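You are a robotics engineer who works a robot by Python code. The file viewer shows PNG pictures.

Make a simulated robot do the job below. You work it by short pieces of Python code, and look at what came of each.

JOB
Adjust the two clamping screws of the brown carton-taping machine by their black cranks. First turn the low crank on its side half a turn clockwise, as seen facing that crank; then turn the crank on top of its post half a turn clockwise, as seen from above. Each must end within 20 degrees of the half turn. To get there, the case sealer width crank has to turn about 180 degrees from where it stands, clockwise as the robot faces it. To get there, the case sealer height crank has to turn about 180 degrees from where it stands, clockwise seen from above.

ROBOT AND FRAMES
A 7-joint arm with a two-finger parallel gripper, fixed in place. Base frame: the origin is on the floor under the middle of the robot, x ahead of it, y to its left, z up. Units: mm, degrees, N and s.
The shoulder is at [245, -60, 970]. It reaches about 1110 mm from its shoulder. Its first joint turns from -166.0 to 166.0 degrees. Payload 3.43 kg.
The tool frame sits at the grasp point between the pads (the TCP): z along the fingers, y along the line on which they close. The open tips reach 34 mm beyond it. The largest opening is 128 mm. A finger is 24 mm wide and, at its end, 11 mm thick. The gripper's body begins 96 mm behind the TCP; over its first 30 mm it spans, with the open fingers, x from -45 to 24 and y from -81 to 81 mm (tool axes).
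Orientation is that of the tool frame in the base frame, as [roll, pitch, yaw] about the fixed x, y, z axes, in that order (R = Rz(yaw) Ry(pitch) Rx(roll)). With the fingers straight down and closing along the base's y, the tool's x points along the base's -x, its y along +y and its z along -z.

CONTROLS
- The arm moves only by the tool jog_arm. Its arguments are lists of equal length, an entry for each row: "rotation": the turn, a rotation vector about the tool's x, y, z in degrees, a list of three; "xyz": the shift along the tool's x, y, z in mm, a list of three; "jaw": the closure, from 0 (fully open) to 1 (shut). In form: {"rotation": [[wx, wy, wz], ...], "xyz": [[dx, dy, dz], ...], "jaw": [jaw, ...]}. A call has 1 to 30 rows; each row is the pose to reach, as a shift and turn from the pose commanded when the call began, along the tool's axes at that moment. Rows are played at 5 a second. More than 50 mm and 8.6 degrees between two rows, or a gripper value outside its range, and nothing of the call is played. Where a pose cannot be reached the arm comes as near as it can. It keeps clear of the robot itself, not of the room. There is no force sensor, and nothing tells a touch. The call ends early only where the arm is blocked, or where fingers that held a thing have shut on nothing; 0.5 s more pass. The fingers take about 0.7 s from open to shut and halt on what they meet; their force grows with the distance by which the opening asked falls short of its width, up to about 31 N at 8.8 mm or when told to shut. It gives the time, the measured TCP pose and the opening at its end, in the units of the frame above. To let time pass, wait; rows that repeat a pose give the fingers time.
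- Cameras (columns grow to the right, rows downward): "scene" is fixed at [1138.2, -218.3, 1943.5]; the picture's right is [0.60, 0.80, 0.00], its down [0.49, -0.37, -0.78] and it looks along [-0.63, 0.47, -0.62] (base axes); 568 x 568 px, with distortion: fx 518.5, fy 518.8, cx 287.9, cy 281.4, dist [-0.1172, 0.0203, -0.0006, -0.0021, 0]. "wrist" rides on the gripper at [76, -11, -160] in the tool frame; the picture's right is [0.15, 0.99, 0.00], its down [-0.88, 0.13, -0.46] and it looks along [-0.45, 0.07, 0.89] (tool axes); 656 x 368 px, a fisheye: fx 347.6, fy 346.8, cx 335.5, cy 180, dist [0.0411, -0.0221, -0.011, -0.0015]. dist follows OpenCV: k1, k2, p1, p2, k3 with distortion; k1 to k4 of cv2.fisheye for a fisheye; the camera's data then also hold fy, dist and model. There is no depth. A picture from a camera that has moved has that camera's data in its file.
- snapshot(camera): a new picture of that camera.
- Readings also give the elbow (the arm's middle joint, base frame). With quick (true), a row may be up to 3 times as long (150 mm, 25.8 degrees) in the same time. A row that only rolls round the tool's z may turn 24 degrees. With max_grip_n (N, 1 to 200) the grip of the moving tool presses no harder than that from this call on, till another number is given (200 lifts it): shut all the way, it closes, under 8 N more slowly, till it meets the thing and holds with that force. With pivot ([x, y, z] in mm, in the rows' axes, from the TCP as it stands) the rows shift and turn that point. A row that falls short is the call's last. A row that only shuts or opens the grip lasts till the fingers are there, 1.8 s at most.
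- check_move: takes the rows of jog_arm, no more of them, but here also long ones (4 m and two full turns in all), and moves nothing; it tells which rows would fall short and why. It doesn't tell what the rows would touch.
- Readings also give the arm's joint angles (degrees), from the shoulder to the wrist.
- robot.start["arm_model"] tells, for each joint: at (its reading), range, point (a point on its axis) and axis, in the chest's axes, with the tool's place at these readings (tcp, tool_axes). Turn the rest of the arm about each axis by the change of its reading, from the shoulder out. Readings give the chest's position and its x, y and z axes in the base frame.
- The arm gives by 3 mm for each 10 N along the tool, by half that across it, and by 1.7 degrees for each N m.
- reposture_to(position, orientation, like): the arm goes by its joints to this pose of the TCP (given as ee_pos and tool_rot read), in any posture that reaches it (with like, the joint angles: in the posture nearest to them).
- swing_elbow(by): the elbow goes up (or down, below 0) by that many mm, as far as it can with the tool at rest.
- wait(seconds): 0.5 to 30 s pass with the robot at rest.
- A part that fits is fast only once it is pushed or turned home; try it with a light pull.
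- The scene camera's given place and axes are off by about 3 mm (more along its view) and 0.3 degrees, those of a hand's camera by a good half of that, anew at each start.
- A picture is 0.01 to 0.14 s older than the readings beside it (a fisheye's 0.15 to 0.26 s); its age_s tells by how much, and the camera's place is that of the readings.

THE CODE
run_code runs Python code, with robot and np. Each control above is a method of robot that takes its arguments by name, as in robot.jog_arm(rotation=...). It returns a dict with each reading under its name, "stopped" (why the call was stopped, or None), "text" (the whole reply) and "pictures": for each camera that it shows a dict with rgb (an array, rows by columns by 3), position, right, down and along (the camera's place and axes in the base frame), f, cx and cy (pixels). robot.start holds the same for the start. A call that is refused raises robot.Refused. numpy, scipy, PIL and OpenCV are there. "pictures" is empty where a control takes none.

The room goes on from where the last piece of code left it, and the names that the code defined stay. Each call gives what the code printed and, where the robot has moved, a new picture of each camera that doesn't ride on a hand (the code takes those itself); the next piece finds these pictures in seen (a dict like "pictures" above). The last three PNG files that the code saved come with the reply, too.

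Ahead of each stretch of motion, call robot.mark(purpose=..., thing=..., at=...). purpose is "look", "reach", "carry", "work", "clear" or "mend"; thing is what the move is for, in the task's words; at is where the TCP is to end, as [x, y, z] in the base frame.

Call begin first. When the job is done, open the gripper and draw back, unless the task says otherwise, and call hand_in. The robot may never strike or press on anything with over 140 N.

Request:
begin()

```text
The code runs in /workdir/runs/start0.
t: 0.0
ee_pos: [711.3, -105.7, 1246.7]
tool_rot: [179.9, -0.1, 180.0]
width: 128.0
joint angles: [6.4, 1.1, 0.7, 83.0, 0.3, 95.1, -6.1]
elbow: [292.5, -63.0, 1423.7]
chest position: [258.6, -0.8, 967.1]
chest axes: [[0.9999, 0.0, -0.0137], [0.0, 1.0, 0.0], [0.0137, 0.0, 0.9999]]
at 0 s; pictures: scene
```

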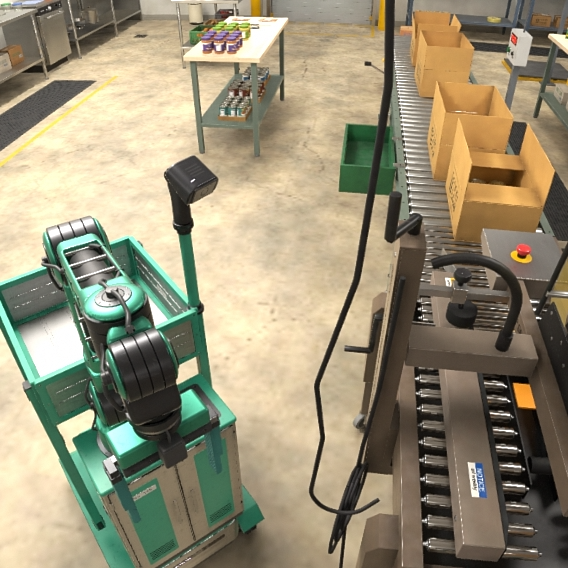

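```python
import numpy as np, cv2
from PIL import Image
print({k:v for k,v in robot.start.items() if k not in ('pictures',)})
s=robot.snapshot(camera='scene'); w=robot.snapshot(camera='wrist')
S=s['pictures']['scene']; W=w['pictures']['wrist']
print({k:v for k,v in S.items() if k!='rgb'}); print({k:v for k,v in W.items() if k!='rgb'})
Image.fromarray(S['rgb']).resize((1420,1420),Image.LANCZOS).save('s.png')
Image.fromarray(W['rgb']).resize((1312,736),Image.LANCZOS).save('w.png')
```

```text
{'stopped': None, 'text': 't: 0.0\nee_pos: [711.3, -105.7, 1246.7]\ntool_rot: [179.9, -0.1, 180.0]\nwidth: 128.0\njoint angles: [6.4, 1.1, 0.7, 83.0, 0.3, 95.1, -6.1]\nelbow: [292.5, -63.0, 1423.7]\nchest position: [258.6, -0.8, 967.1]\nchest axes: [[0.9999, 0.0, -0.0137], [0.0, 1.0, 0.0], [0.0137, 0.0, 0.9999]]', 't': 0.0, 'ee_pos': [711.3, -105.7, 1246.7], 'tool_rot': [179.9, -0.1, 180.0], 'width': 128.0, 'joint angles': [6.4, 1.1, 0.7, 83.0, 0.3, 95.1, -6.1], 'elbow': [292.5, -63.0, 1423.7], 'chest position': [258.6, -0.8, 967.1], 'chest axes': [[0.9999, 0.0, -0.0137], [0.0, 1.0, 0.0], [0.0137, 0.0, 0.9999]], 'arm_model': {'at': [6.44, 1.12, 0.66, 83.01, 0.26, 95.14, -6.05], 'range': [[-164.0, 164.0], [-84.0, 118.0], [-147.0, 147.0], [2.0, 147.0], [-84.0, 84.0], [-115.0, 115.0], [-172.0, 172.0]], 'point': [[-11.3, -60.0, -146.5], [-13.3, -60.0, 3.5], [-12.5, -60.3, 140.2], [30.5, -65.2, 459.0], [339.9, -96.6, 536.9], [425.1, -105.7, 546.9], [427.0, -105.7, 476.9]], 'axis': [[0.0137, 0.0, -0.9999], [0.1122, 0.9937, 0.0015], [0.0058, -0.0022, 1.0], [0.1008, 0.9949, 0.0016], [0.1153, -0.0101, -0.9933], [0.1053, 0.9944, 0.0021], [0.0264, -0.0007, -0.9997]], 'slides': [False, False, False, False, False, False, False], 'tcp': [431.7, -105.8, 296.0], 'tool_axes': [[-0.9997, -0.0001, -0.0264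], [-0.0001, 1.0, -0.0007], [0.0264, -0.0007, -0.9997]]}}
{'position': array([1138.2, -218.3, 1943.5]), 'right': array([0.603 , 0.7977, 0.    ]), 'down': array([ 0.4945, -0.3738, -0.7847]), 'along': array([-0.626 ,  0.4732, -0.6198]), 'f': 518.5, 'cx': 287.9, 'cy': 281.4, 'fy': 518.8, 'dist': array([-0.1172,  0.0203, -0.0006, -0.0021,  0.    ]), 'model': 'radial', 'age_s': 0.022}
{'position': array([ 634.1, -117.4, 1405.3]), 'right': array([-1.453e-01,  9.894e-01,  7.000e-04]), 'down': array([0.8811, 0.1291, 0.4551]), 'along': array([ 0.4502,  0.0668, -0.8904]), 'f': 347.6, 'cx': 335.5, 'cy': 180.0, 'fy': 346.8, 'dist': array([ 0.0411, -0.0221, -0.011 , -0.0015]), 'model': 'fisheye', 'age_s': 0.238}
at 0 s; pictures: s.png, w.png
```

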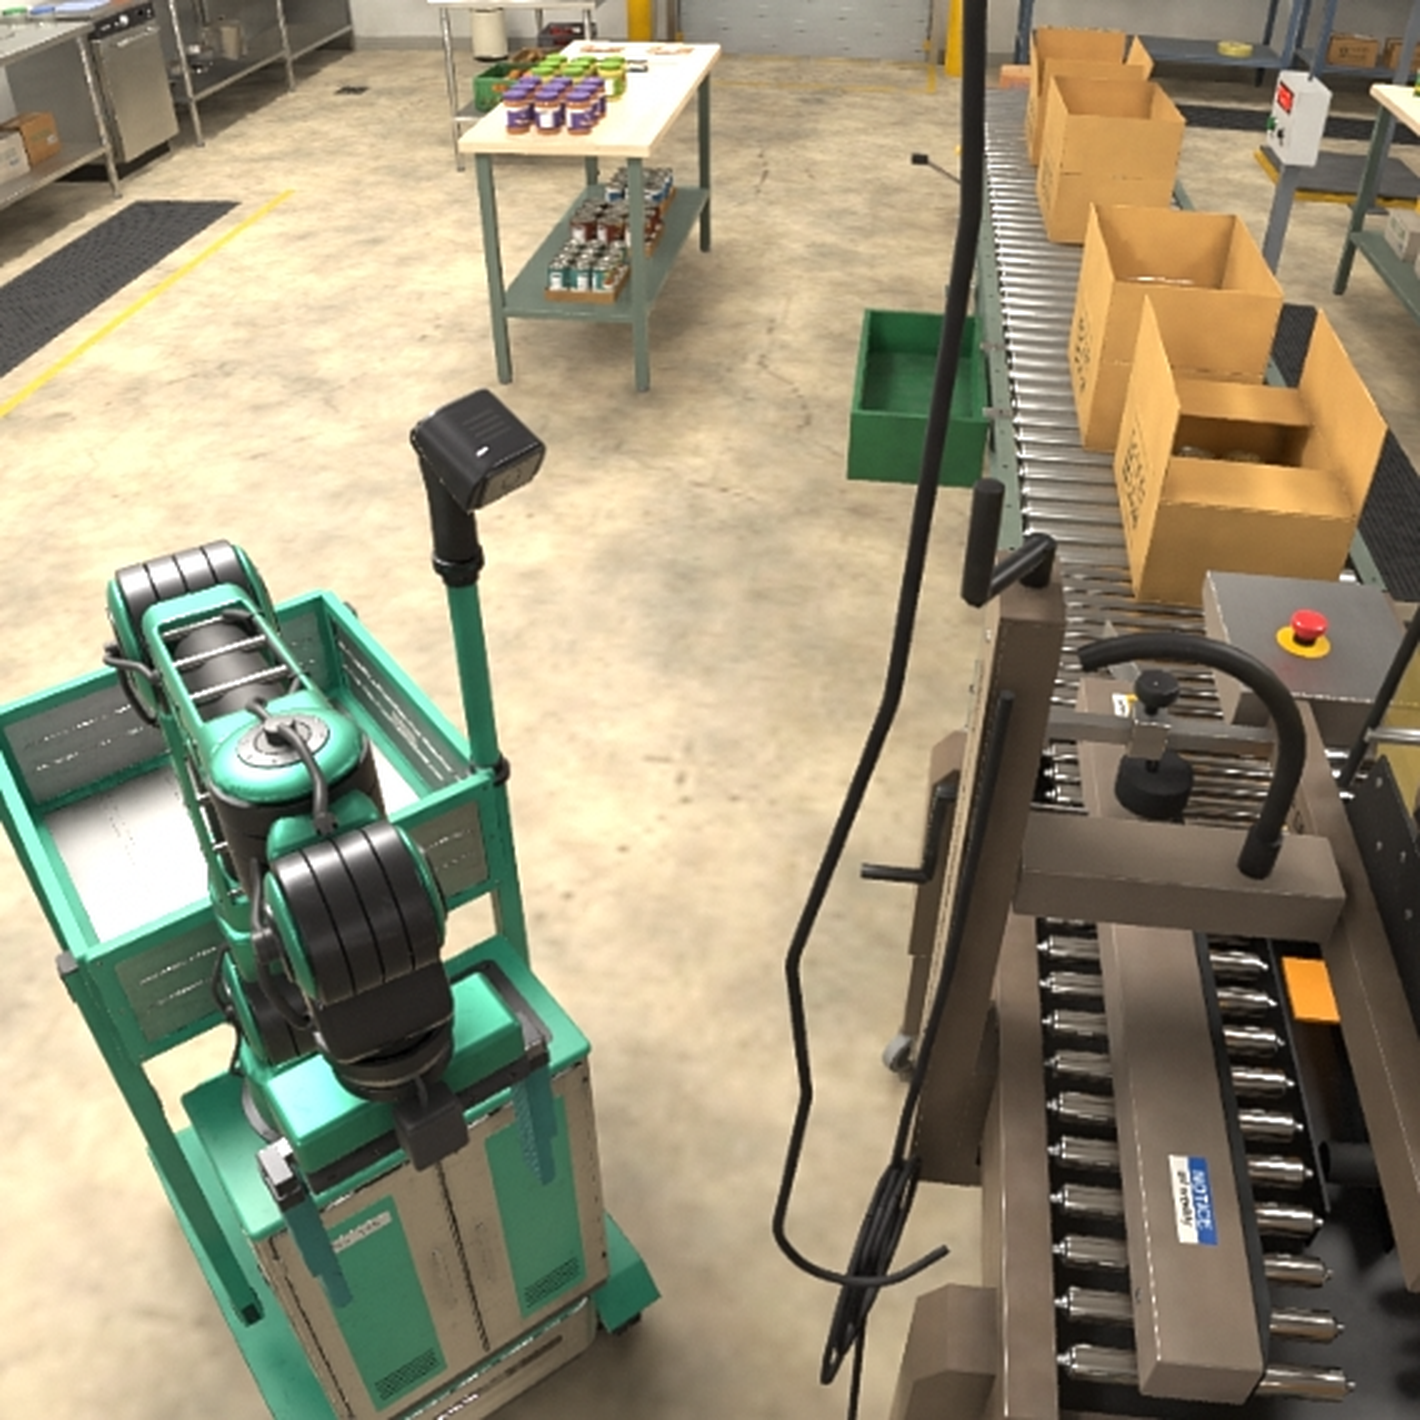

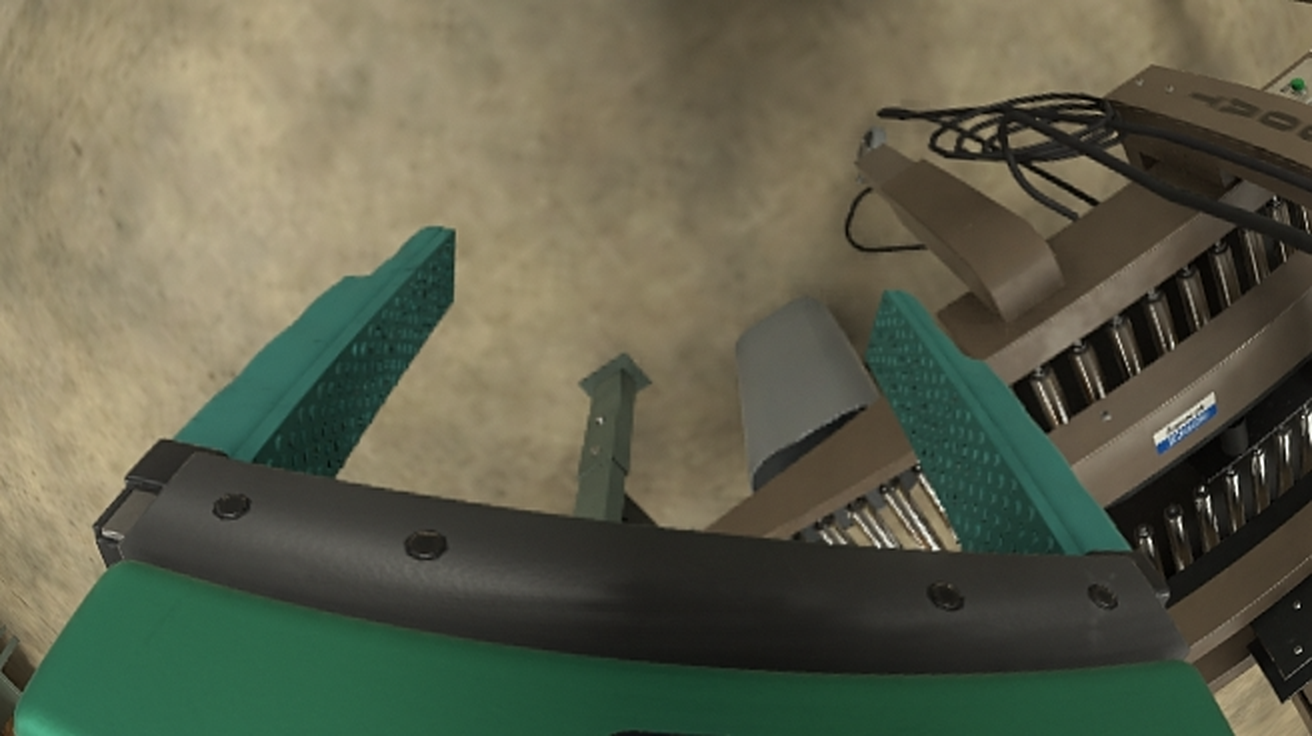

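```python
from scipy.spatial.transform import Rotation as Rot
from scipy.optimize import least_squares
np.set_printoptions(precision=3,suppress=True)
def Kof(P): return np.array([[P['f'],0,P['cx']],[0,P['fy'],P['cy']],[0,0,1.]])
def Rof(P): return np.array([P['right'],P['down'],P['along']]).T
def ray(P,uv):
    p=np.array(uv,float).reshape(1,1,2)
    if P['model']=='fisheye': n=cv2.fisheye.undistortPoints(p,Kof(P),np.array(P['dist'],float))
    else: n=cv2.undistortPointsIter(p,Kof(P),np.array(P['dist'],float),None,None,(3,50,1e-9))
    d=Rof(P)@np.array([n[0,0,0],n[0,0,1],1.]); return np.array(P['position'],float),d/np.linalg.norm(d)
def proj(P,X):
    X=np.atleast_2d(np.array(X,float)); c=(X-P['position'])@Rof(P)
    if P['model']=='fisheye':
        r=np.hypot(c[:,0],c[:,1]); th=np.arctan2(r,c[:,2]); k=P['dist']
        td=th*(1+k[0]*th**2+k[1]*th**4+k[2]*th**6+k[3]*th**8)
        o=np.c_[P['f']*td*c[:,0]/r+P['cx'],P['fy']*td*c[:,1]/r+P['cy']]
    else: o=cv2.projectPoints(c,np.zeros(3),np.zeros(3),Kof(P),np.array(P['dist'],float))[0][:,0]
    return o if len(o)>1 else o[0]
def atz(P,uv,z):
    o,d=ray(P,uv); return o+d*(z-o[2])/d[2]
def tri(*obs):
    A=np.zeros((3,3));b=np.zeros(3);rs=[ray(P,uv) for P,uv in obs]
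    for o,d in rs:
        M=np.eye(3)-np.outer(d,d);A+=M;b+=M@o
    X=np.linalg.solve(A,b)
    return X,[round(float(np.linalg.norm(np.cross(X-o,d))),1) for o,d in rs]
def crop(P,x0,y0,x1,y1,k,name,pts=None,gamma=0.75,grid=10):
    im=(255*(P['rgb']/255.)**gamma).astype(np.uint8)
    c=cv2.resize(im[y0:y1,x0:x1],None,fx=k,fy=k,interpolation=cv2.INTER_CUBIC)
    f=lambda u,v:(int(round((u-x0+.5)*k-.5)),int(round((v-y0+.5)*k-.5)))
    for u in range((x0//grid+1)*grid,x1,grid):
        cv2.line(c,(f(u,0)[0],0),(f(u,0)[0],8),(255,255,0),1); cv2.putText(c,str(u),(f(u,0)[0]-12,20),0,.4,(0,0,255),1)
    for v in range((y0//grid+1)*grid,y1,grid):
        cv2.line(c,(0,f(0,v)[1]),(8,f(0,v)[1]),(255,255,0),1); cv2.putText(c,str(v),(10,f(0,v)[1]+4),0,.4,(0,0,255),1)
    if pts is not None:
        for p in np.atleast_2d(pts): cv2.circle(c,f(*p),2,(255,0,0),-1)
    Image.fromarray(c).save(name)
def avg(cam,n=6):
    ps=[robot.snapshot(camera=cam)['pictures'][cam] for _ in range(n)]
    P=dict(ps[-1]); P['rgb']=np.mean([p['rgb'].astype(float) for p in ps],0).round().astype(np.uint8); return P
S0=avg('scene'); W0=avg('wrist')
crop(S0,330,280,420,440,8,'a.png'); crop(S0,365,175,445,265,12,'b.png'); crop(W0,400,0,656,200,5,'c.png',grid=20)
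```

```text
at 0 s; pictures: a.png, b.png, c.png
```

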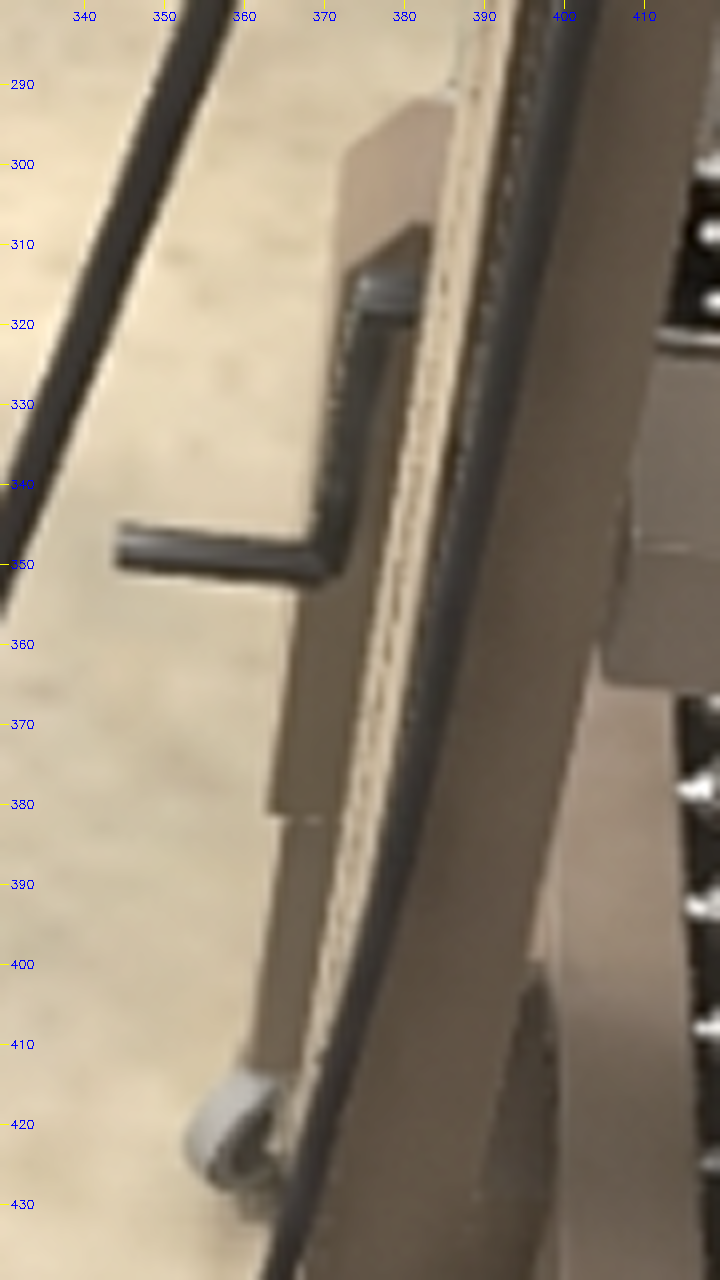

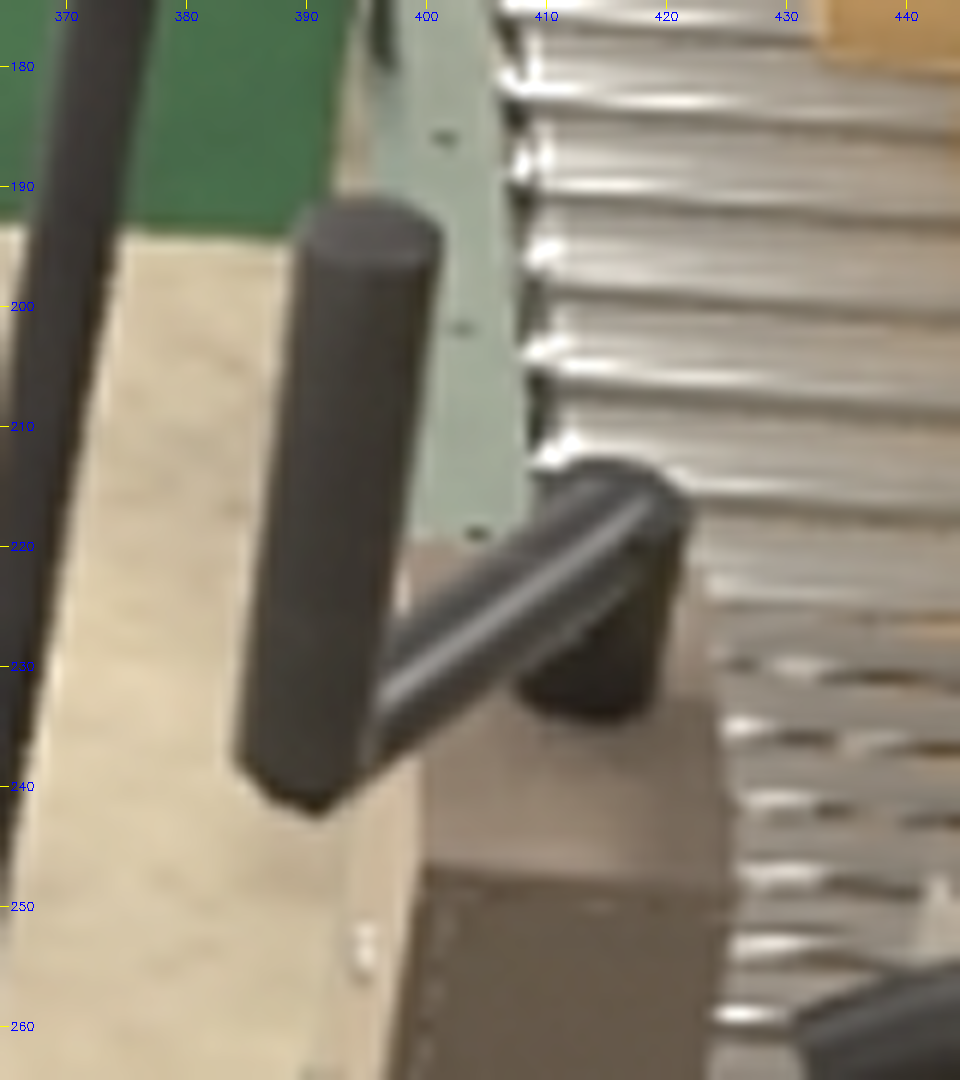

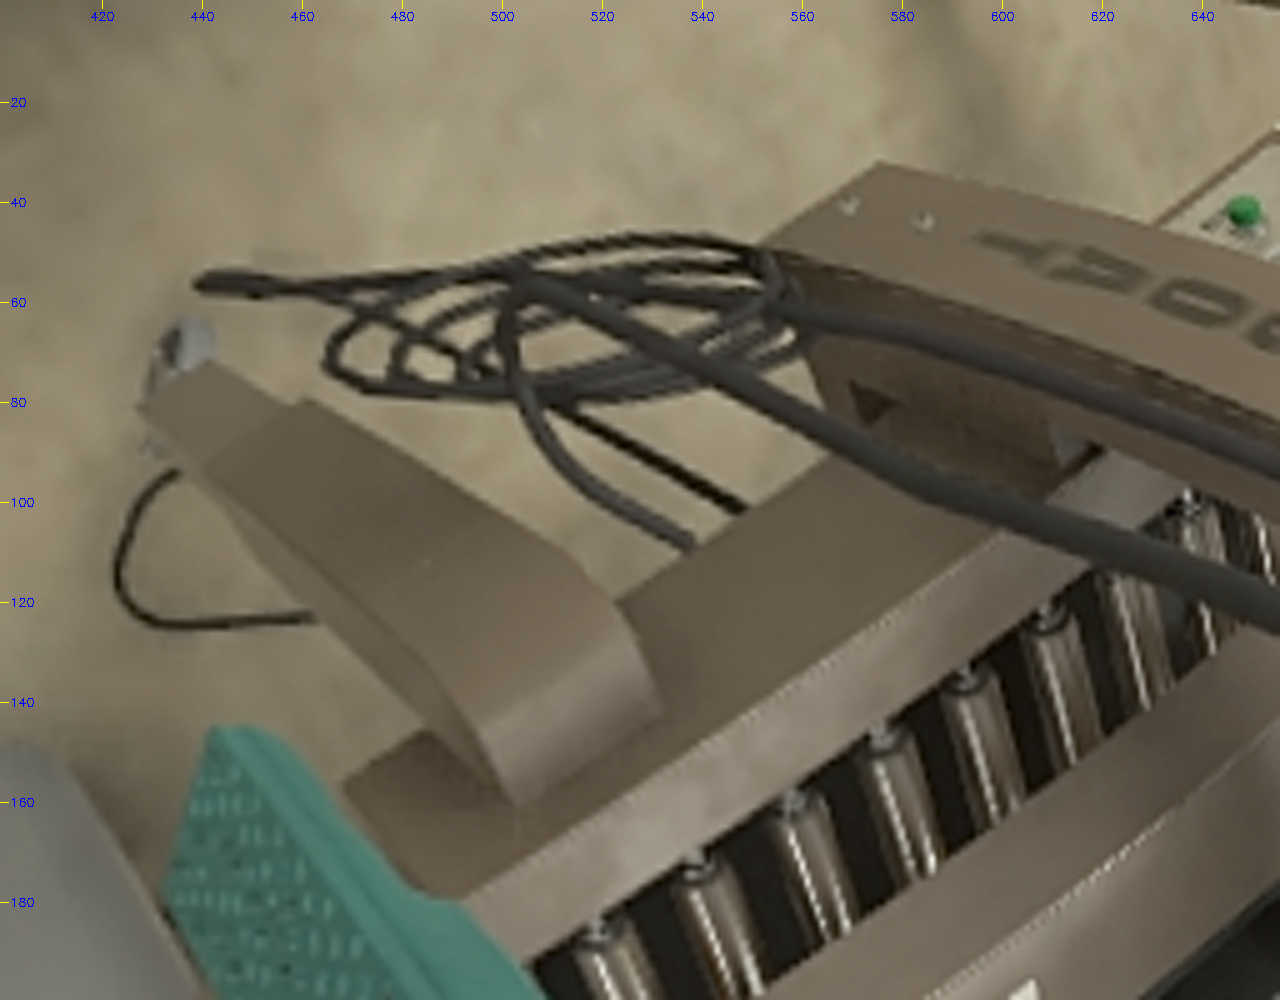

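```python
crop(S0,300,380,520,568,6,'a.png',grid=20); crop(W0,500,120,656,280,7,'b.png'); crop(S0,360,0,568,260,5,'c.png',grid=20)
```

```text
at 0 s; pictures: a.png, b.png, c.png
```

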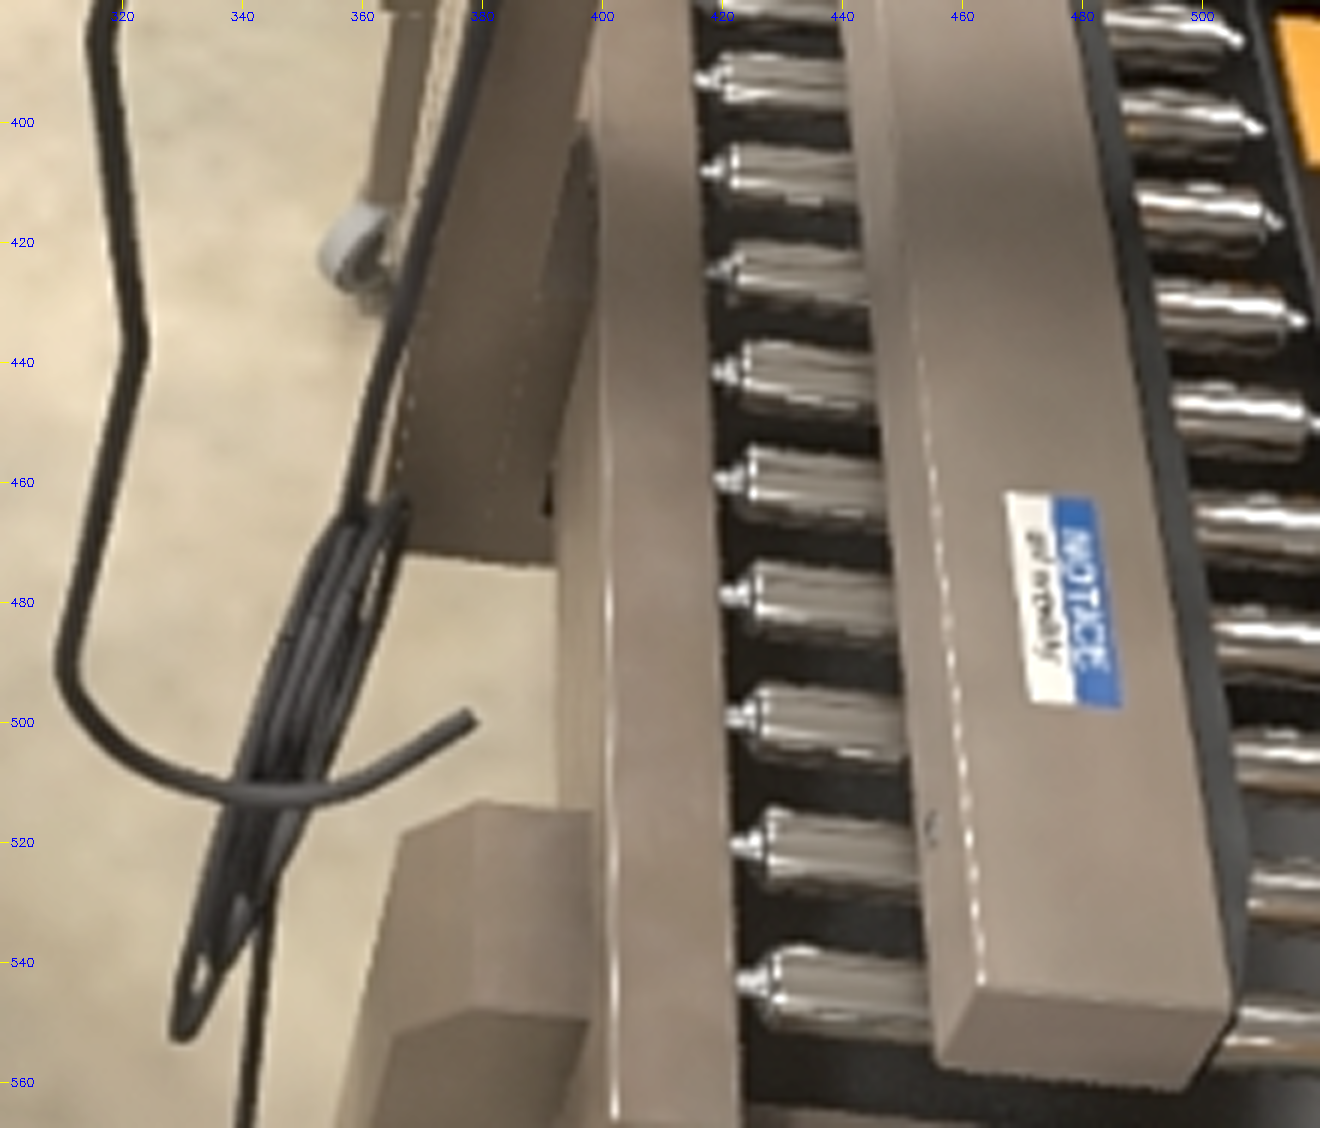

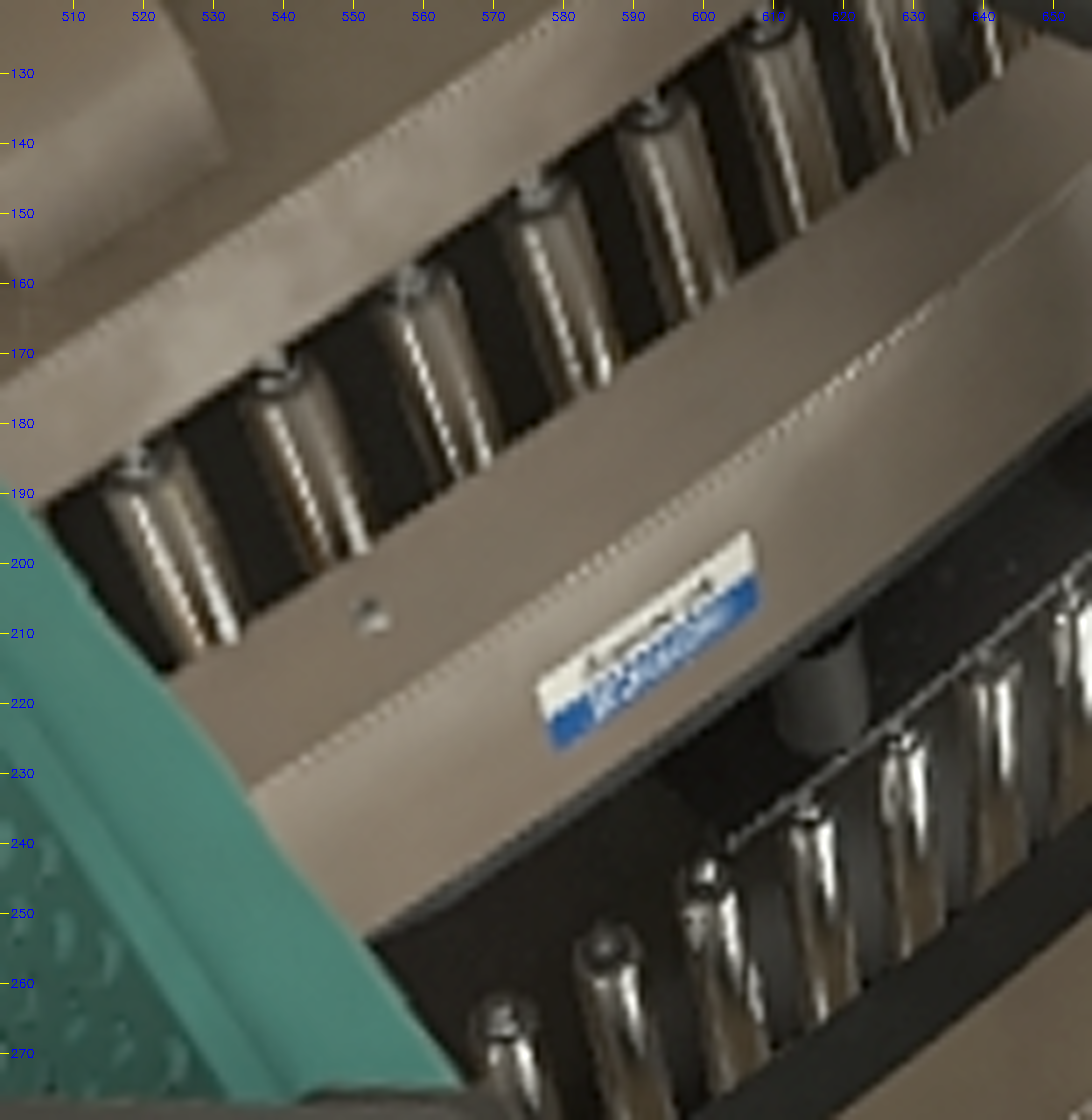

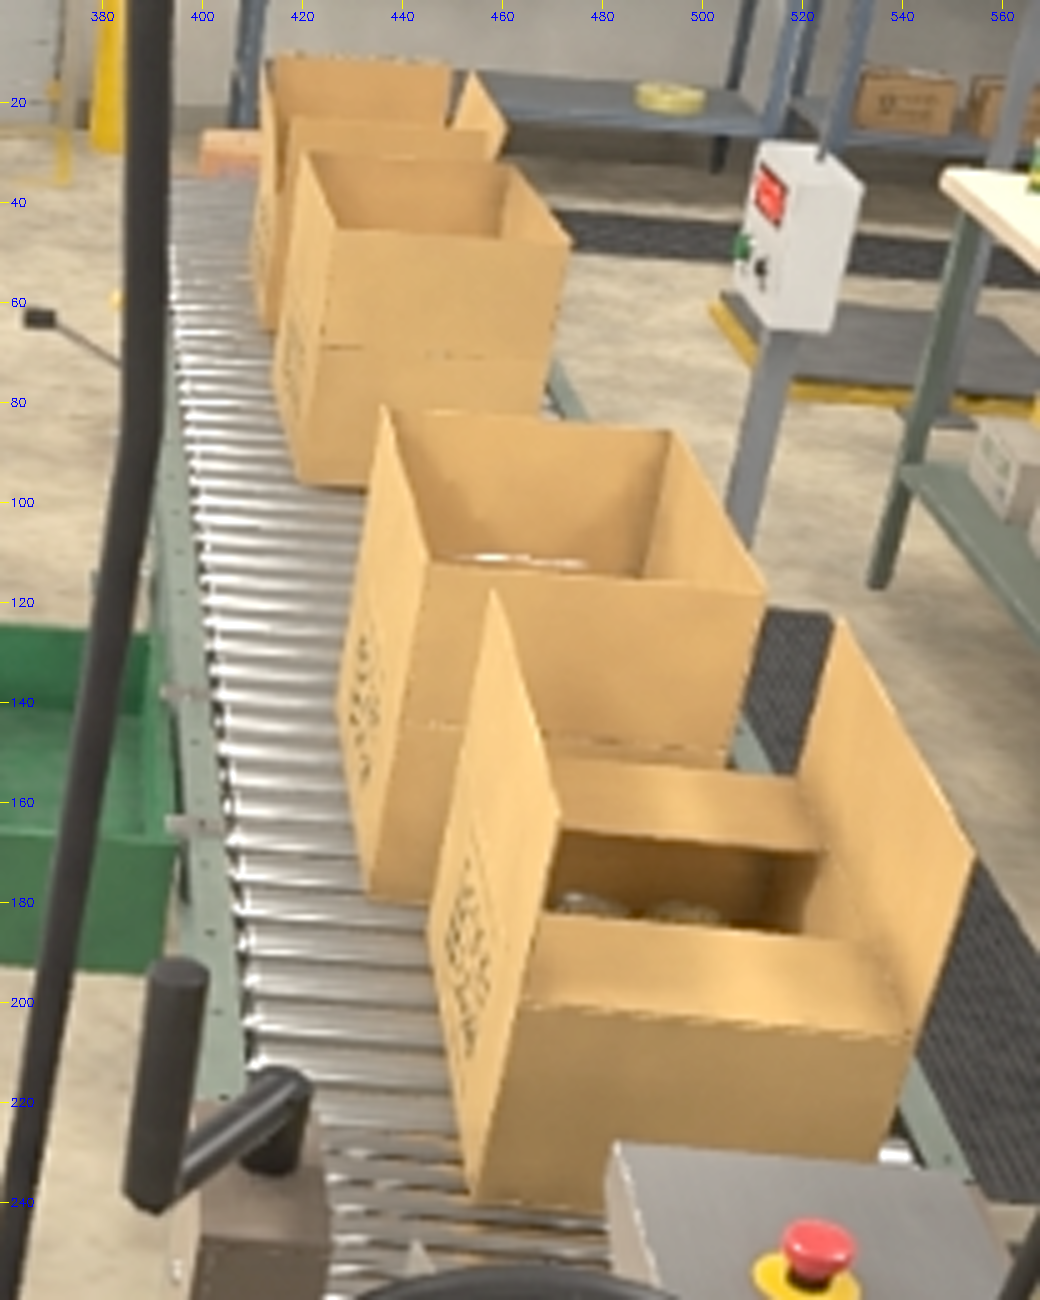

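```python
sa=lambda x,y:(300+(x+.5)/6-.5,380+(y+.5)/6-.5)
wb=lambda x,y:(500+(x+.5)/7-.5,120+(y+.5)/7-.5)
wc=lambda x,y:(400+(x+.5)/5-.5,(y+.5)/5-.5)
for n,a,b in [('lab1',sa(1005,492),wb(748,530)),('lab2',sa(1032,702),wb(535,678)),('lab3',sa(1122,708),wb(555,752)),('lab4',sa(1093,498),wb(760,603)),
 ('screw',sa(930,828),wb(372,615)),('pin1',sa(745,982),wb(135,455)),('pin2',sa(738,845),wb(275,365)),('pin3',sa(732,716),wb(408,280)),('pin4',sa(726,594),wb(533,188)),('pin5',sa(722,480),wb(652,103)),
 ('cableend',sa(472,718),wc(692,545)),('coilend',sa(183,1038),wc(197,285)),('leg1',sa(590,812),wc(662,715)),('leg2',sa(588,1020),wc(518,805)),('postb',sa(548,512),wc(862,420))]:
    print(n,*tri((S0,a),(W0,b)))
# direction of rail
a=atz(S0,sa(614,1120),750);b=atz(S0,sa(598,150),750);print(a,b,np.degrees(np.arctan2(*(b-a)[[1,0]])))
a=atz(S0,sa(982,980),850);b=atz(S0,sa(925,430),850);print(a,b,np.degrees(np.arctan2(*(b-a)[[1,0]])))
a=atz(S0,sa(742,1120),750);b=atz(S0,(393.5,50),750);print(a,b,np.degrees(np.arctan2(*(b-a)[[1,0]])))
print('caster',atz(S0,(359,428),0), atz(W0,wc(180,340),30))
```

```text
lab1 [858.414 529.735 862.967] [0.3, 0.3]
lab2 [922.99  467.399 858.974] [0.4, 0.4]
lab3 [947.468 489.953 862.247] [0.7, 0.7]
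lab4 [883.272 554.714 862.527] [1.2, 1.2]
screw [924.809 416.559 826.215] [0.0, 0.0]
pin1 [909.232 346.487 764.167] [0.4, 0.4]
pin2 [869.281 385.636 765.849] [0.2, 0.2]
pin3 [830.437 423.364 769.491] [0.3, 0.3]
pin4 [790.478 463.438 768.156] [0.0, 0.0]
pin5 [751.712 503.19  768.216] [0.1, 0.1]
cableend [740.534 375.805 692.859] [0.1, 0.1]
coilend [698.54  226.835 439.443] [40.2, 40.2]
leg1 [814.21  364.31  732.034] [1.4, 1.4]
leg2 [872.749 306.609 724.96 ] [0.7, 0.7]
postb [660.958 516.923 614.523] [0.7, 0.7]
[912.028 275.169 750.   ] [583.891 603.786 750.   ] 134.95810442104758
[979.581 372.544 850.   ] [815.155 536.321 850.   ] 135.11333985834804
[942.592 312.863 750.   ] [-2201.892  3518.769   750.   ] 134.44583980964282
caster [216.217 879.922   0.   ] [769.833 308.884  30.   ]
at 0 s; pictures: none, as the robot has not moved
```

```python
q=np.sqrt(.5); M=np.array([[q,-q,0],[q,q,0],[0,0,1.]])  # cols: a (into machine), b (left along), z
tom=lambda X:np.array(X)@M; frm=lambda m:np.array(m,float)@M.T
def atm(P,uv,i,val):
    o,d=ray(P,uv);o=tom(o);d=tom(d);return o+d*(val-o[i])/d[i]
print('postb',tom([660.958,516.923,614.523]))
for b in (-102,-115,-130):
  print(b,'post bottom outer',atm(S0,sa(402,552),1,b),'top near corners',atm(S0,(399.5,246.5),1,b),atm(S0,(426,248.5),1,b))
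for z in (500,550,600):
  print('post wrist',atm(W0,wc(880,162),2,z),atm(W0,wc(757,245),2,z))
for z in (650,700,750):
    print(z,'hub',atm(S0,(376,316),2,z))
for z in (550,600,650,700,750):
    print(z,'handle root',atm(S0,(370,350),2,z),'tip',atm(S0,(344,347.7),2,z))
for b in (-80,-60,-40):
    print(b,'top hub base',atm(S0,(413.5,230.5),1,b),'hub top',atm(S0,(416,217),1,b))
# cable
cs=[(378,499),(357,511),(335,511),(317,503),(310.5,490),(315,468),(322.5,437),(316.5,386),(335,335),(356,283),(371,190),(387.5,92),(389,10)]
cw=[wc(692,545),wc(600,497),wc(545,440),wc(508,350),wc(520,285),wc(620,330),wc(760,402),wc(920,482),wc(1100,545),wc(1275,605)]
cw=np.array(cw); cwd=np.concatenate([np.linspace(cw[i],cw[i+1],30) for i in range(len(cw)-1)])
for p in cs:
    r=[tri((S0,p),(W0,c)) for c in cwd]; e=np.array([x[1][0] for x in r])
    idx=[i for i in range(len(e)) if e[i]<2 and e[i]==e[max(0,i-8):i+8].min()]
    print(p,[tom(r[i][0]).round() for i in idx], atm(S0,p,1,-260).round())
```

```text
postb [ 832.888 -101.848  614.523]
-102 post bottom outer [ 767.328 -102.     567.412] top near corners [ 752.409 -102.    1371.136] [ 804.202 -102.    1371.533]
-115 post bottom outer [ 765.556 -115.     588.281] top near corners [ 750.863 -115.    1379.817] [ 801.871 -115.    1380.207]
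-130 post bottom outer [ 763.511 -130.     612.361] top near corners [ 749.079 -130.    1389.832] [ 799.18  -130.    1390.216]
post wrist [765.27   42.785 500.   ] [765.535 -63.273 500.   ]
post wrist [743.183  11.073 550.   ] [743.433 -89.127 550.   ]
post wrist [721.096 -20.639 600.   ] [ 721.332 -114.981  600.   ]
650 hub [779.035 502.082 650.   ]
700 hub [774.065 445.597 700.   ]
750 hub [769.095 389.112 750.   ]
550 handle root [768.13  421.463 550.   ] tip [670.868 420.664 550.   ]
600 handle root [763.908 371.924 600.   ] tip [670.136 371.154 600.   ]
650 handle root [759.686 322.385 650.   ] tip [669.404 321.643 650.   ]
700 handle root [755.464 272.846 700.   ] tip [668.672 272.133 700.   ]
750 handle root [751.243 223.307 750.   ] tip [667.94  222.623 750.   ]
-80 top hub base [ 777.299  -80.    1396.681] hub top [ 777.681  -80.    1427.556]
-60 top hub base [ 780.184  -60.    1384.242] hub top [ 780.575  -60.    1415.819]
-40 top hub base [ 783.069  -40.    1371.803] hub top [ 783.469  -40.    1404.082]
(378, 499) [array([ 788., -258.,  695.]), array([ 814., -129.,  465.])] [ 788. -260.  698.]
(357, 511) [array([ 737., -290.,  679.]), array([ 752., -175.,  463.])] [ 741. -260.  623.]
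(335, 511) [array([ 681., -297.,  679.]), array([ 681., -295.,  676.]), array([ 683., -241.,  571.]), array([ 684., -239.,  569.])] [ 683. -260.  609.]
(317, 503) [array([ 634., -317.,  748.]), array([ 634., -317.,  748.])] [ 632. -260.  641.]
(310.5, 490) [array([ 618., -363.,  886.]), array([ 615., -300.,  775.])] [ 613. -260.  704.]
(315, 468) [array([ 622., -301.,  878.])] [ 621. -260.  811.]
(322.5, 437) [array([ 634., -299., 1000.])] [ 633. -260.  944.]
(316.5, 386) [] [ 613. -260. 1119.]
(335, 335) [] [ 642. -260. 1268.]
(356, 283) [] [ 670. -260. 1395.]
(371, 190) [] [ 679. -260. 1574.]
(387.5, 92) [] [ 688. -260. 1722.]
(389, 10) [] [ 679. -260. 1825.]
at 0 s; pictures: none, as the robot has not moved
```

```python
AM=robot.start['arm_model']; CP=np.array(robot.start['chest position']); CA=np.array(robot.start['chest axes']).T
q0=np.array(AM['at']); PT=np.array(AM['point']); AX=np.array(AM['axis']); AX/=np.linalg.norm(AX,axis=1)[:,None]; RG=np.array(AM['range'])
def fk(qq):
    R=np.eye(3);t=np.zeros(3);pts=[]
    for i in range(7):
        pts.append(R@PT[i]+t)
        Ri=Rot.from_rotvec(AX[i]*np.radians(qq[i]-q0[i])).as_matrix()
        t=t+R@(PT[i]-Ri@PT[i]);R=R@Ri
    p=R@np.array(AM['tcp'])+t
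    return CP+CA@p, CA@R@np.array(AM['tool_axes']).T, CP+np.array(pts)@CA.T
print(fk(q0))
def ik(p,R,qs,w=0.02):
    def f(x):
        P,Q,_=fk(x); return np.r_[P-p,300*Rot.from_matrix(R.T@Q).as_rotvec(),w*(x-qs)]
    r=least_squares(f,np.clip(qs,RG[:,0]+.1,RG[:,1]-.1),bounds=(RG[:,0],RG[:,1])); return r.x,np.linalg.norm(r.fun[:6])
def sym(uvR,uvL):
    r=least_squares(lambda X:np.r_[proj(S0,X*[1,-1,1])-uvR,proj(S0,X)-uvL],[100,200,900.]);return r.x,r.fun
print('basket front',sym((32,383),(196,311)))
print('cab top front',sym((100,497),(236,420)))
X,_=sym((32,383),(196,311))
o,d=ray(S0,(183,228)); print('mast',o+d*(X[0]-o[0])/d[0])
o,d=ray(S0,(217,182)); print('mast head',o+d*(X[1]-o[1])/d[1])
crop(S0,0,140,290,568,3,'a.png',grid=20,pts=proj(S0,np.r_[fk(q0)[2],[fk(q0)[0]]]))
r=robot.check_move(rotation=[[0,0,0]],xyz=[[100,0,0]],jaw=[0]); print(r)
```

```text
(array([ 694.312, -106.6  , 1257.156]), array([[-1.   , -0.   ,  0.013],
       [-0.   ,  1.   , -0.001],
       [-0.013, -0.001, -1.   ]]), array([[ 245.294,  -60.8  ,  820.769],
       [ 245.349,  -60.8  ,  970.782],
       [ 248.022,  -61.1  , 1107.457],
       [ 295.385,  -66.   , 1425.636],
       [ 605.822,  -97.4  , 1499.29 ],
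       [ 691.15 , -106.5  , 1508.121],
       [ 692.091, -106.5  , 1438.102]]))
basket front (array([119.544, 228.644, 987.422]), array([ 0.446,  0.981, -0.509, -1.122]))
cab top front (array([340.849, 201.861, 746.899]), array([ 0.129,  0.23 , -0.149, -0.256]))
mast [ 119.544  227.202 1257.369]
mast head [ 313.149  228.644 1462.684]
{'stopped': None, 'text': 'every row is in reach', 'every row is in reach': '', 'pictures': {}}
at 0 s; pictures: scene, a.png
```

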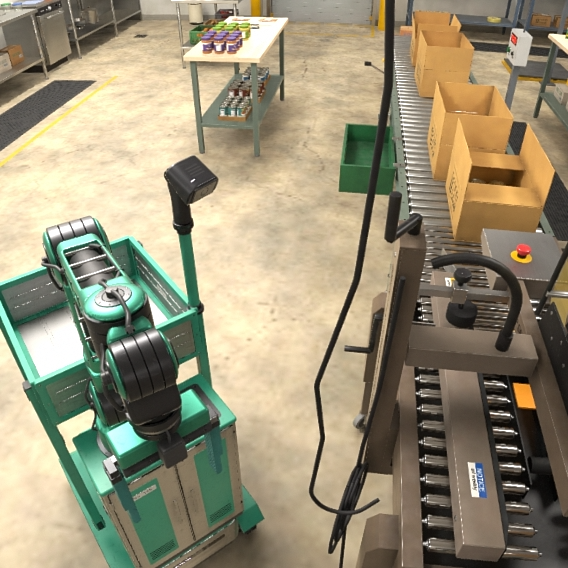

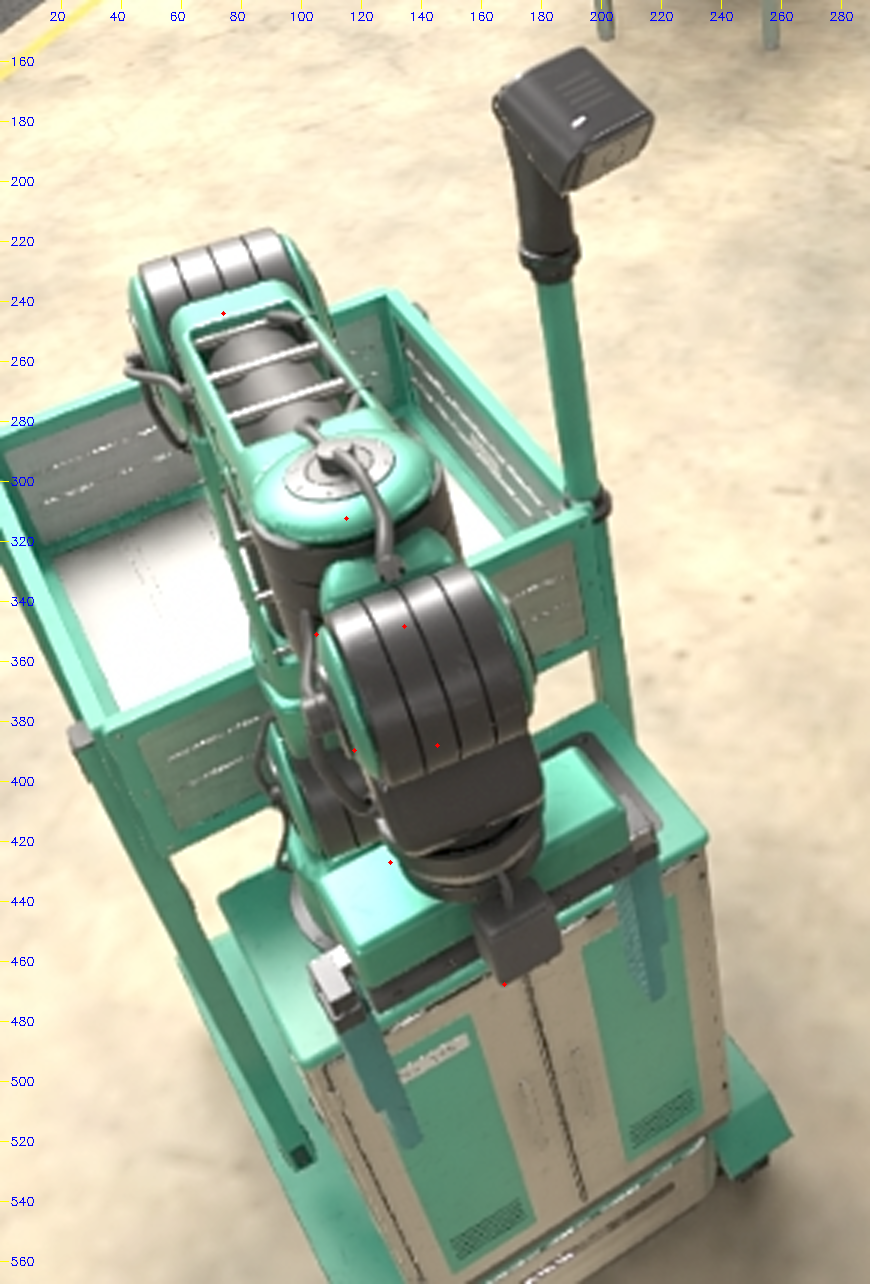

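```python
from scipy.interpolate import CubicSpline, PchipInterpolator
def pose(r): return np.array(r['ee_pos'],float),Rot.from_euler('xyz',r['tool_rot'],degrees=True).as_matrix()
cp,cR=pose(robot.start); cj=0.; last=robot.start
_p,_R,_=fk(q0); OFFp=_R.T@(cp-_p); OFFR=_R.T@cR; fk0=fk
def fk(qq):
    p,R,pts=fk0(qq); return p+R@OFFp,R@OFFR,pts
print('tips',proj(S0,[cp+cR@[0,s*69,34] for s in(-1,1)]))
def sample(fn,step=35,rstep=6,ramp=3):
    ss=np.linspace(0,1,401);P=[fn(s) for s in ss]
    d=np.r_[0,np.cumsum([max(np.linalg.norm(P[i+1][0]-P[i][0])/step,np.degrees(Rot.from_matrix(P[i][1].T@P[i+1][1]).magnitude())/rstep,1e-9) for i in range(400)])]
    n=1
    while True:
        v=np.array([min(1,(i+1)/ramp,(n-i)/ramp) for i in range(n)])
        if v.sum()>=d[-1]:break
        n+=1
    return [fn(s) for s in np.interp(np.cumsum(v)/v.sum()*d[-1],d,ss)]
def rows(L):
    return dict(rotation=[np.degrees(Rot.from_matrix(cR.T@R).as_rotvec()).tolist() for p,R,j in L],xyz=[(cR.T@(p-cp)).tolist() for p,R,j in L],jaw=[float(np.clip(j,0,1)) for p,R,j in L])
def chk(L): print(len(L),robot.check_move(**rows(L))['text'])
def play(L,**k):
    global cp,cR,cj,last
    r=robot.jog_arm(**rows(L),**k); last=r; cp,cR,cj=L[-1]
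    p,R=pose(r); print(r['text']); print('stopped',r['stopped'],'err',p-cp,np.degrees(Rot.from_matrix(cR.T@R).as_rotvec())); return r
def sim(L,qs=None,every=1):
    qs=np.array(last['joint angles']) if qs is None else qs
    for i,(p,R,j) in enumerate(L):
        qs,e=ik(p,R,qs); pts=fk(qs)[2]
        if i%every==0 or i==len(L)-1: print(i,p.round(),qs.round(),round(e,1),'elb',pts[3].round(),'wr',pts[5].round())
    return qs
Rz=lambda d:Rot.from_euler('z',d,degrees=True).as_matrix()
RD=np.diag([-1.,1,-1]); SH=np.array([245,-60,0.])
def slerp(A,B,t): return A@Rot.from_rotvec(t*Rot.from_matrix(A.T@B).as_rotvec()).as_matrix()
pol=lambda az,r,z:SH+[r*np.cos(np.radians(az)),r*np.sin(np.radians(az)),z]
def spline(pts):
    pts=np.array(pts,float);d=np.r_[0,np.cumsum(np.linalg.norm(np.diff(pts,axis=0),axis=1))];return CubicSpline(d/d[-1],pts,bc_type='natural')
sp=spline([cp,pol(30,345,1200),pol(68,410,1120)]); R0=cR.copy()
L1=sample(lambda s:(sp(s),slerp(R0,Rz(45)@RD,1-(1-s)**1.6),0.4*s))
sim(L1); chk(L1)
cab=np.array([647,223])
for p,R,j in L1:
    c=np.array([p+R@[x,y,0] for x,y in[(-45,115),(-45,-115),(-80,0),(-45,60),(-45,-60),(24,115),(24,-115)]]); print(round(np.linalg.norm(c[:,:2]-cab,axis=1).min()),end=' ')
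```

```text
tips [[136.997 515.512]
 [216.594 467.503]]
0 [ 704.  -97. 1245.] [ 6.  0.  1. 84.  0. 95. -7.] 0.0 elb [ 287.  -64. 1426.] wr [ 684.  -98. 1507.]
1 [ 690.  -79. 1242.] [ 4. -2.  2. 87.  1. 94. -8.] 0.0 elb [ 272.  -62. 1428.] wr [ 670.  -81. 1504.]
2 [ 670.  -53. 1238.] [  0.  -5.   1.  90.   3.  93. -10.] 0.0 elb [ 250.  -60. 1428.] wr [ 650.  -56. 1499.]
3 [ 649.  -26. 1233.] [ -4.  -7.   1.  94.   3.  93. -11.] 0.0 elb [ 230.  -61. 1428.] wr [ 629.  -31. 1494.]
4 [ 628.    1. 1228.] [ -9.  -9.   1.  97.   4.  92. -11.] 0.0 elb [ 212.  -65. 1427.] wr [ 609.   -6. 1489.]
5 [ 608.   27. 1222.] [-14. -11.   0.  99.   4.  92. -10.] 0.0 elb [ 197.  -72. 1426.] wr [ 589.   20. 1483.]
6 [ 587.   54. 1216.] [-19. -13.   0. 101.   4.  91.  -9.] 0.0 elb [ 186.  -81. 1424.] wr [ 569.   45. 1477.]
7 [ 567.   81. 1209.] [-24. -14.   0. 103.   4.  90.  -7.] 0.0 elb [ 180.  -90. 1423.] wr [ 549.   71. 1470.]
8 [ 548.  107. 1202.] [-30. -15.   0. 105.   4.  89.  -5.] 0.0 elb [ 177. -100. 1422.] wr [ 530.   97. 1463.]
9 [ 528.  134. 1193.] [-36. -15.   0. 107.   4.  88.  -2.] 0.0 elb [ 179. -109. 1421.] wr [ 511.  122. 1455.]
10 [ 509.  161. 1184.] [-41. -15.  -0. 108.   4.  87.   2.] 0.0 elb [ 184. -115. 1421.] wr [ 493.  148. 1446.]
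11 [ 490.  187. 1174.] [-46. -15.   0. 109.   3.  85.   6.] 0.0 elb [ 192. -117. 1422.] wr [ 474.  174. 1436.]
12 [ 472.  214. 1164.] [-51. -14.   0. 110.   2.  84.  10.] 0.0 elb [ 200. -115. 1423.] wr [ 456.  200. 1426.]
13 [ 453.  241. 1154.] [-55. -13.   1. 110.   0.  82.  14.] 0.0 elb [ 210. -109. 1424.] wr [ 438.  226. 1415.]
14 [ 435.  267. 1143.] [-58. -11.   2. 110.  -1.  80.  17.] 0.0 elb [ 219. -100. 1426.] wr [ 420.  253. 1404.]
15 [ 417.  294. 1131.] [-60.  -9.   4. 110.  -1.  79.  21.] 0.0 elb [ 228.  -86. 1427.] wr [ 402.  279. 1393.]
16 [ 405.  311. 1124.] [-62.  -8.   5. 109.  -1.  77.  23.] 0.0 elb [ 233.  -76. 1428.] wr [ 390.  297. 1385.]
17 [ 399.  320. 1120.] [-63.  -7.   6. 109.  -1.  77.  24.] 0.0 elb [ 236.  -70. 1428.] wr [ 384.  305. 1381.]
18 every row is in reach
208 190 163 129 100 81 79 94 81 69 75 95 95 92 101 119 135 143
at 0 s; pictures: scene
```

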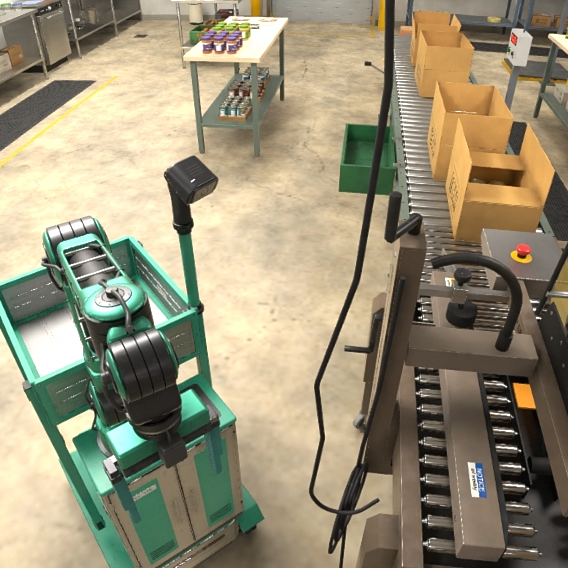

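```python
sp=spline([cp,pol(30,328,1200),pol(68,420,1110)])
L1=sample(lambda s:(sp(s),slerp(R0,Rz(45)@RD,1-(1-s)**1.6),0.4*s))
chk(L1)
robot.mark(purpose='reach',thing='low crank (case sealer width crank)',at=L1[-1][0].tolist())
play(L1)
robot.snapshot(camera='wrist'); W1=avg('wrist')
crop(W1,0,0,656,368,2,'w.png',grid=40)
```

```text
18 every row is in reach
t: 4.8
ee_pos: [403.1, 329.1, 1108.2]
tool_rot: [-179.9, -0.1, -135.1]
width: 76.9
joint angles: [-62.5, -3.7, 7.7, 108.3, 1.0, 75.2, 24.2]
elbow: [244.8, -47.0, 1429.2]
joints allow a turn about the tool's z of: [150.0, -190.0]
chest position: [258.5, -0.8, 967.1]
chest axes: [[0.9999, 0.0, -0.0136], [0.0, 1.0, 0.0], [0.0136, 0.0, 0.9999]]
stopped None err [ 0.765 -0.317 -1.8  ] [0.1 0.1 0.1]
at 5 s; pictures: scene, w.png
```

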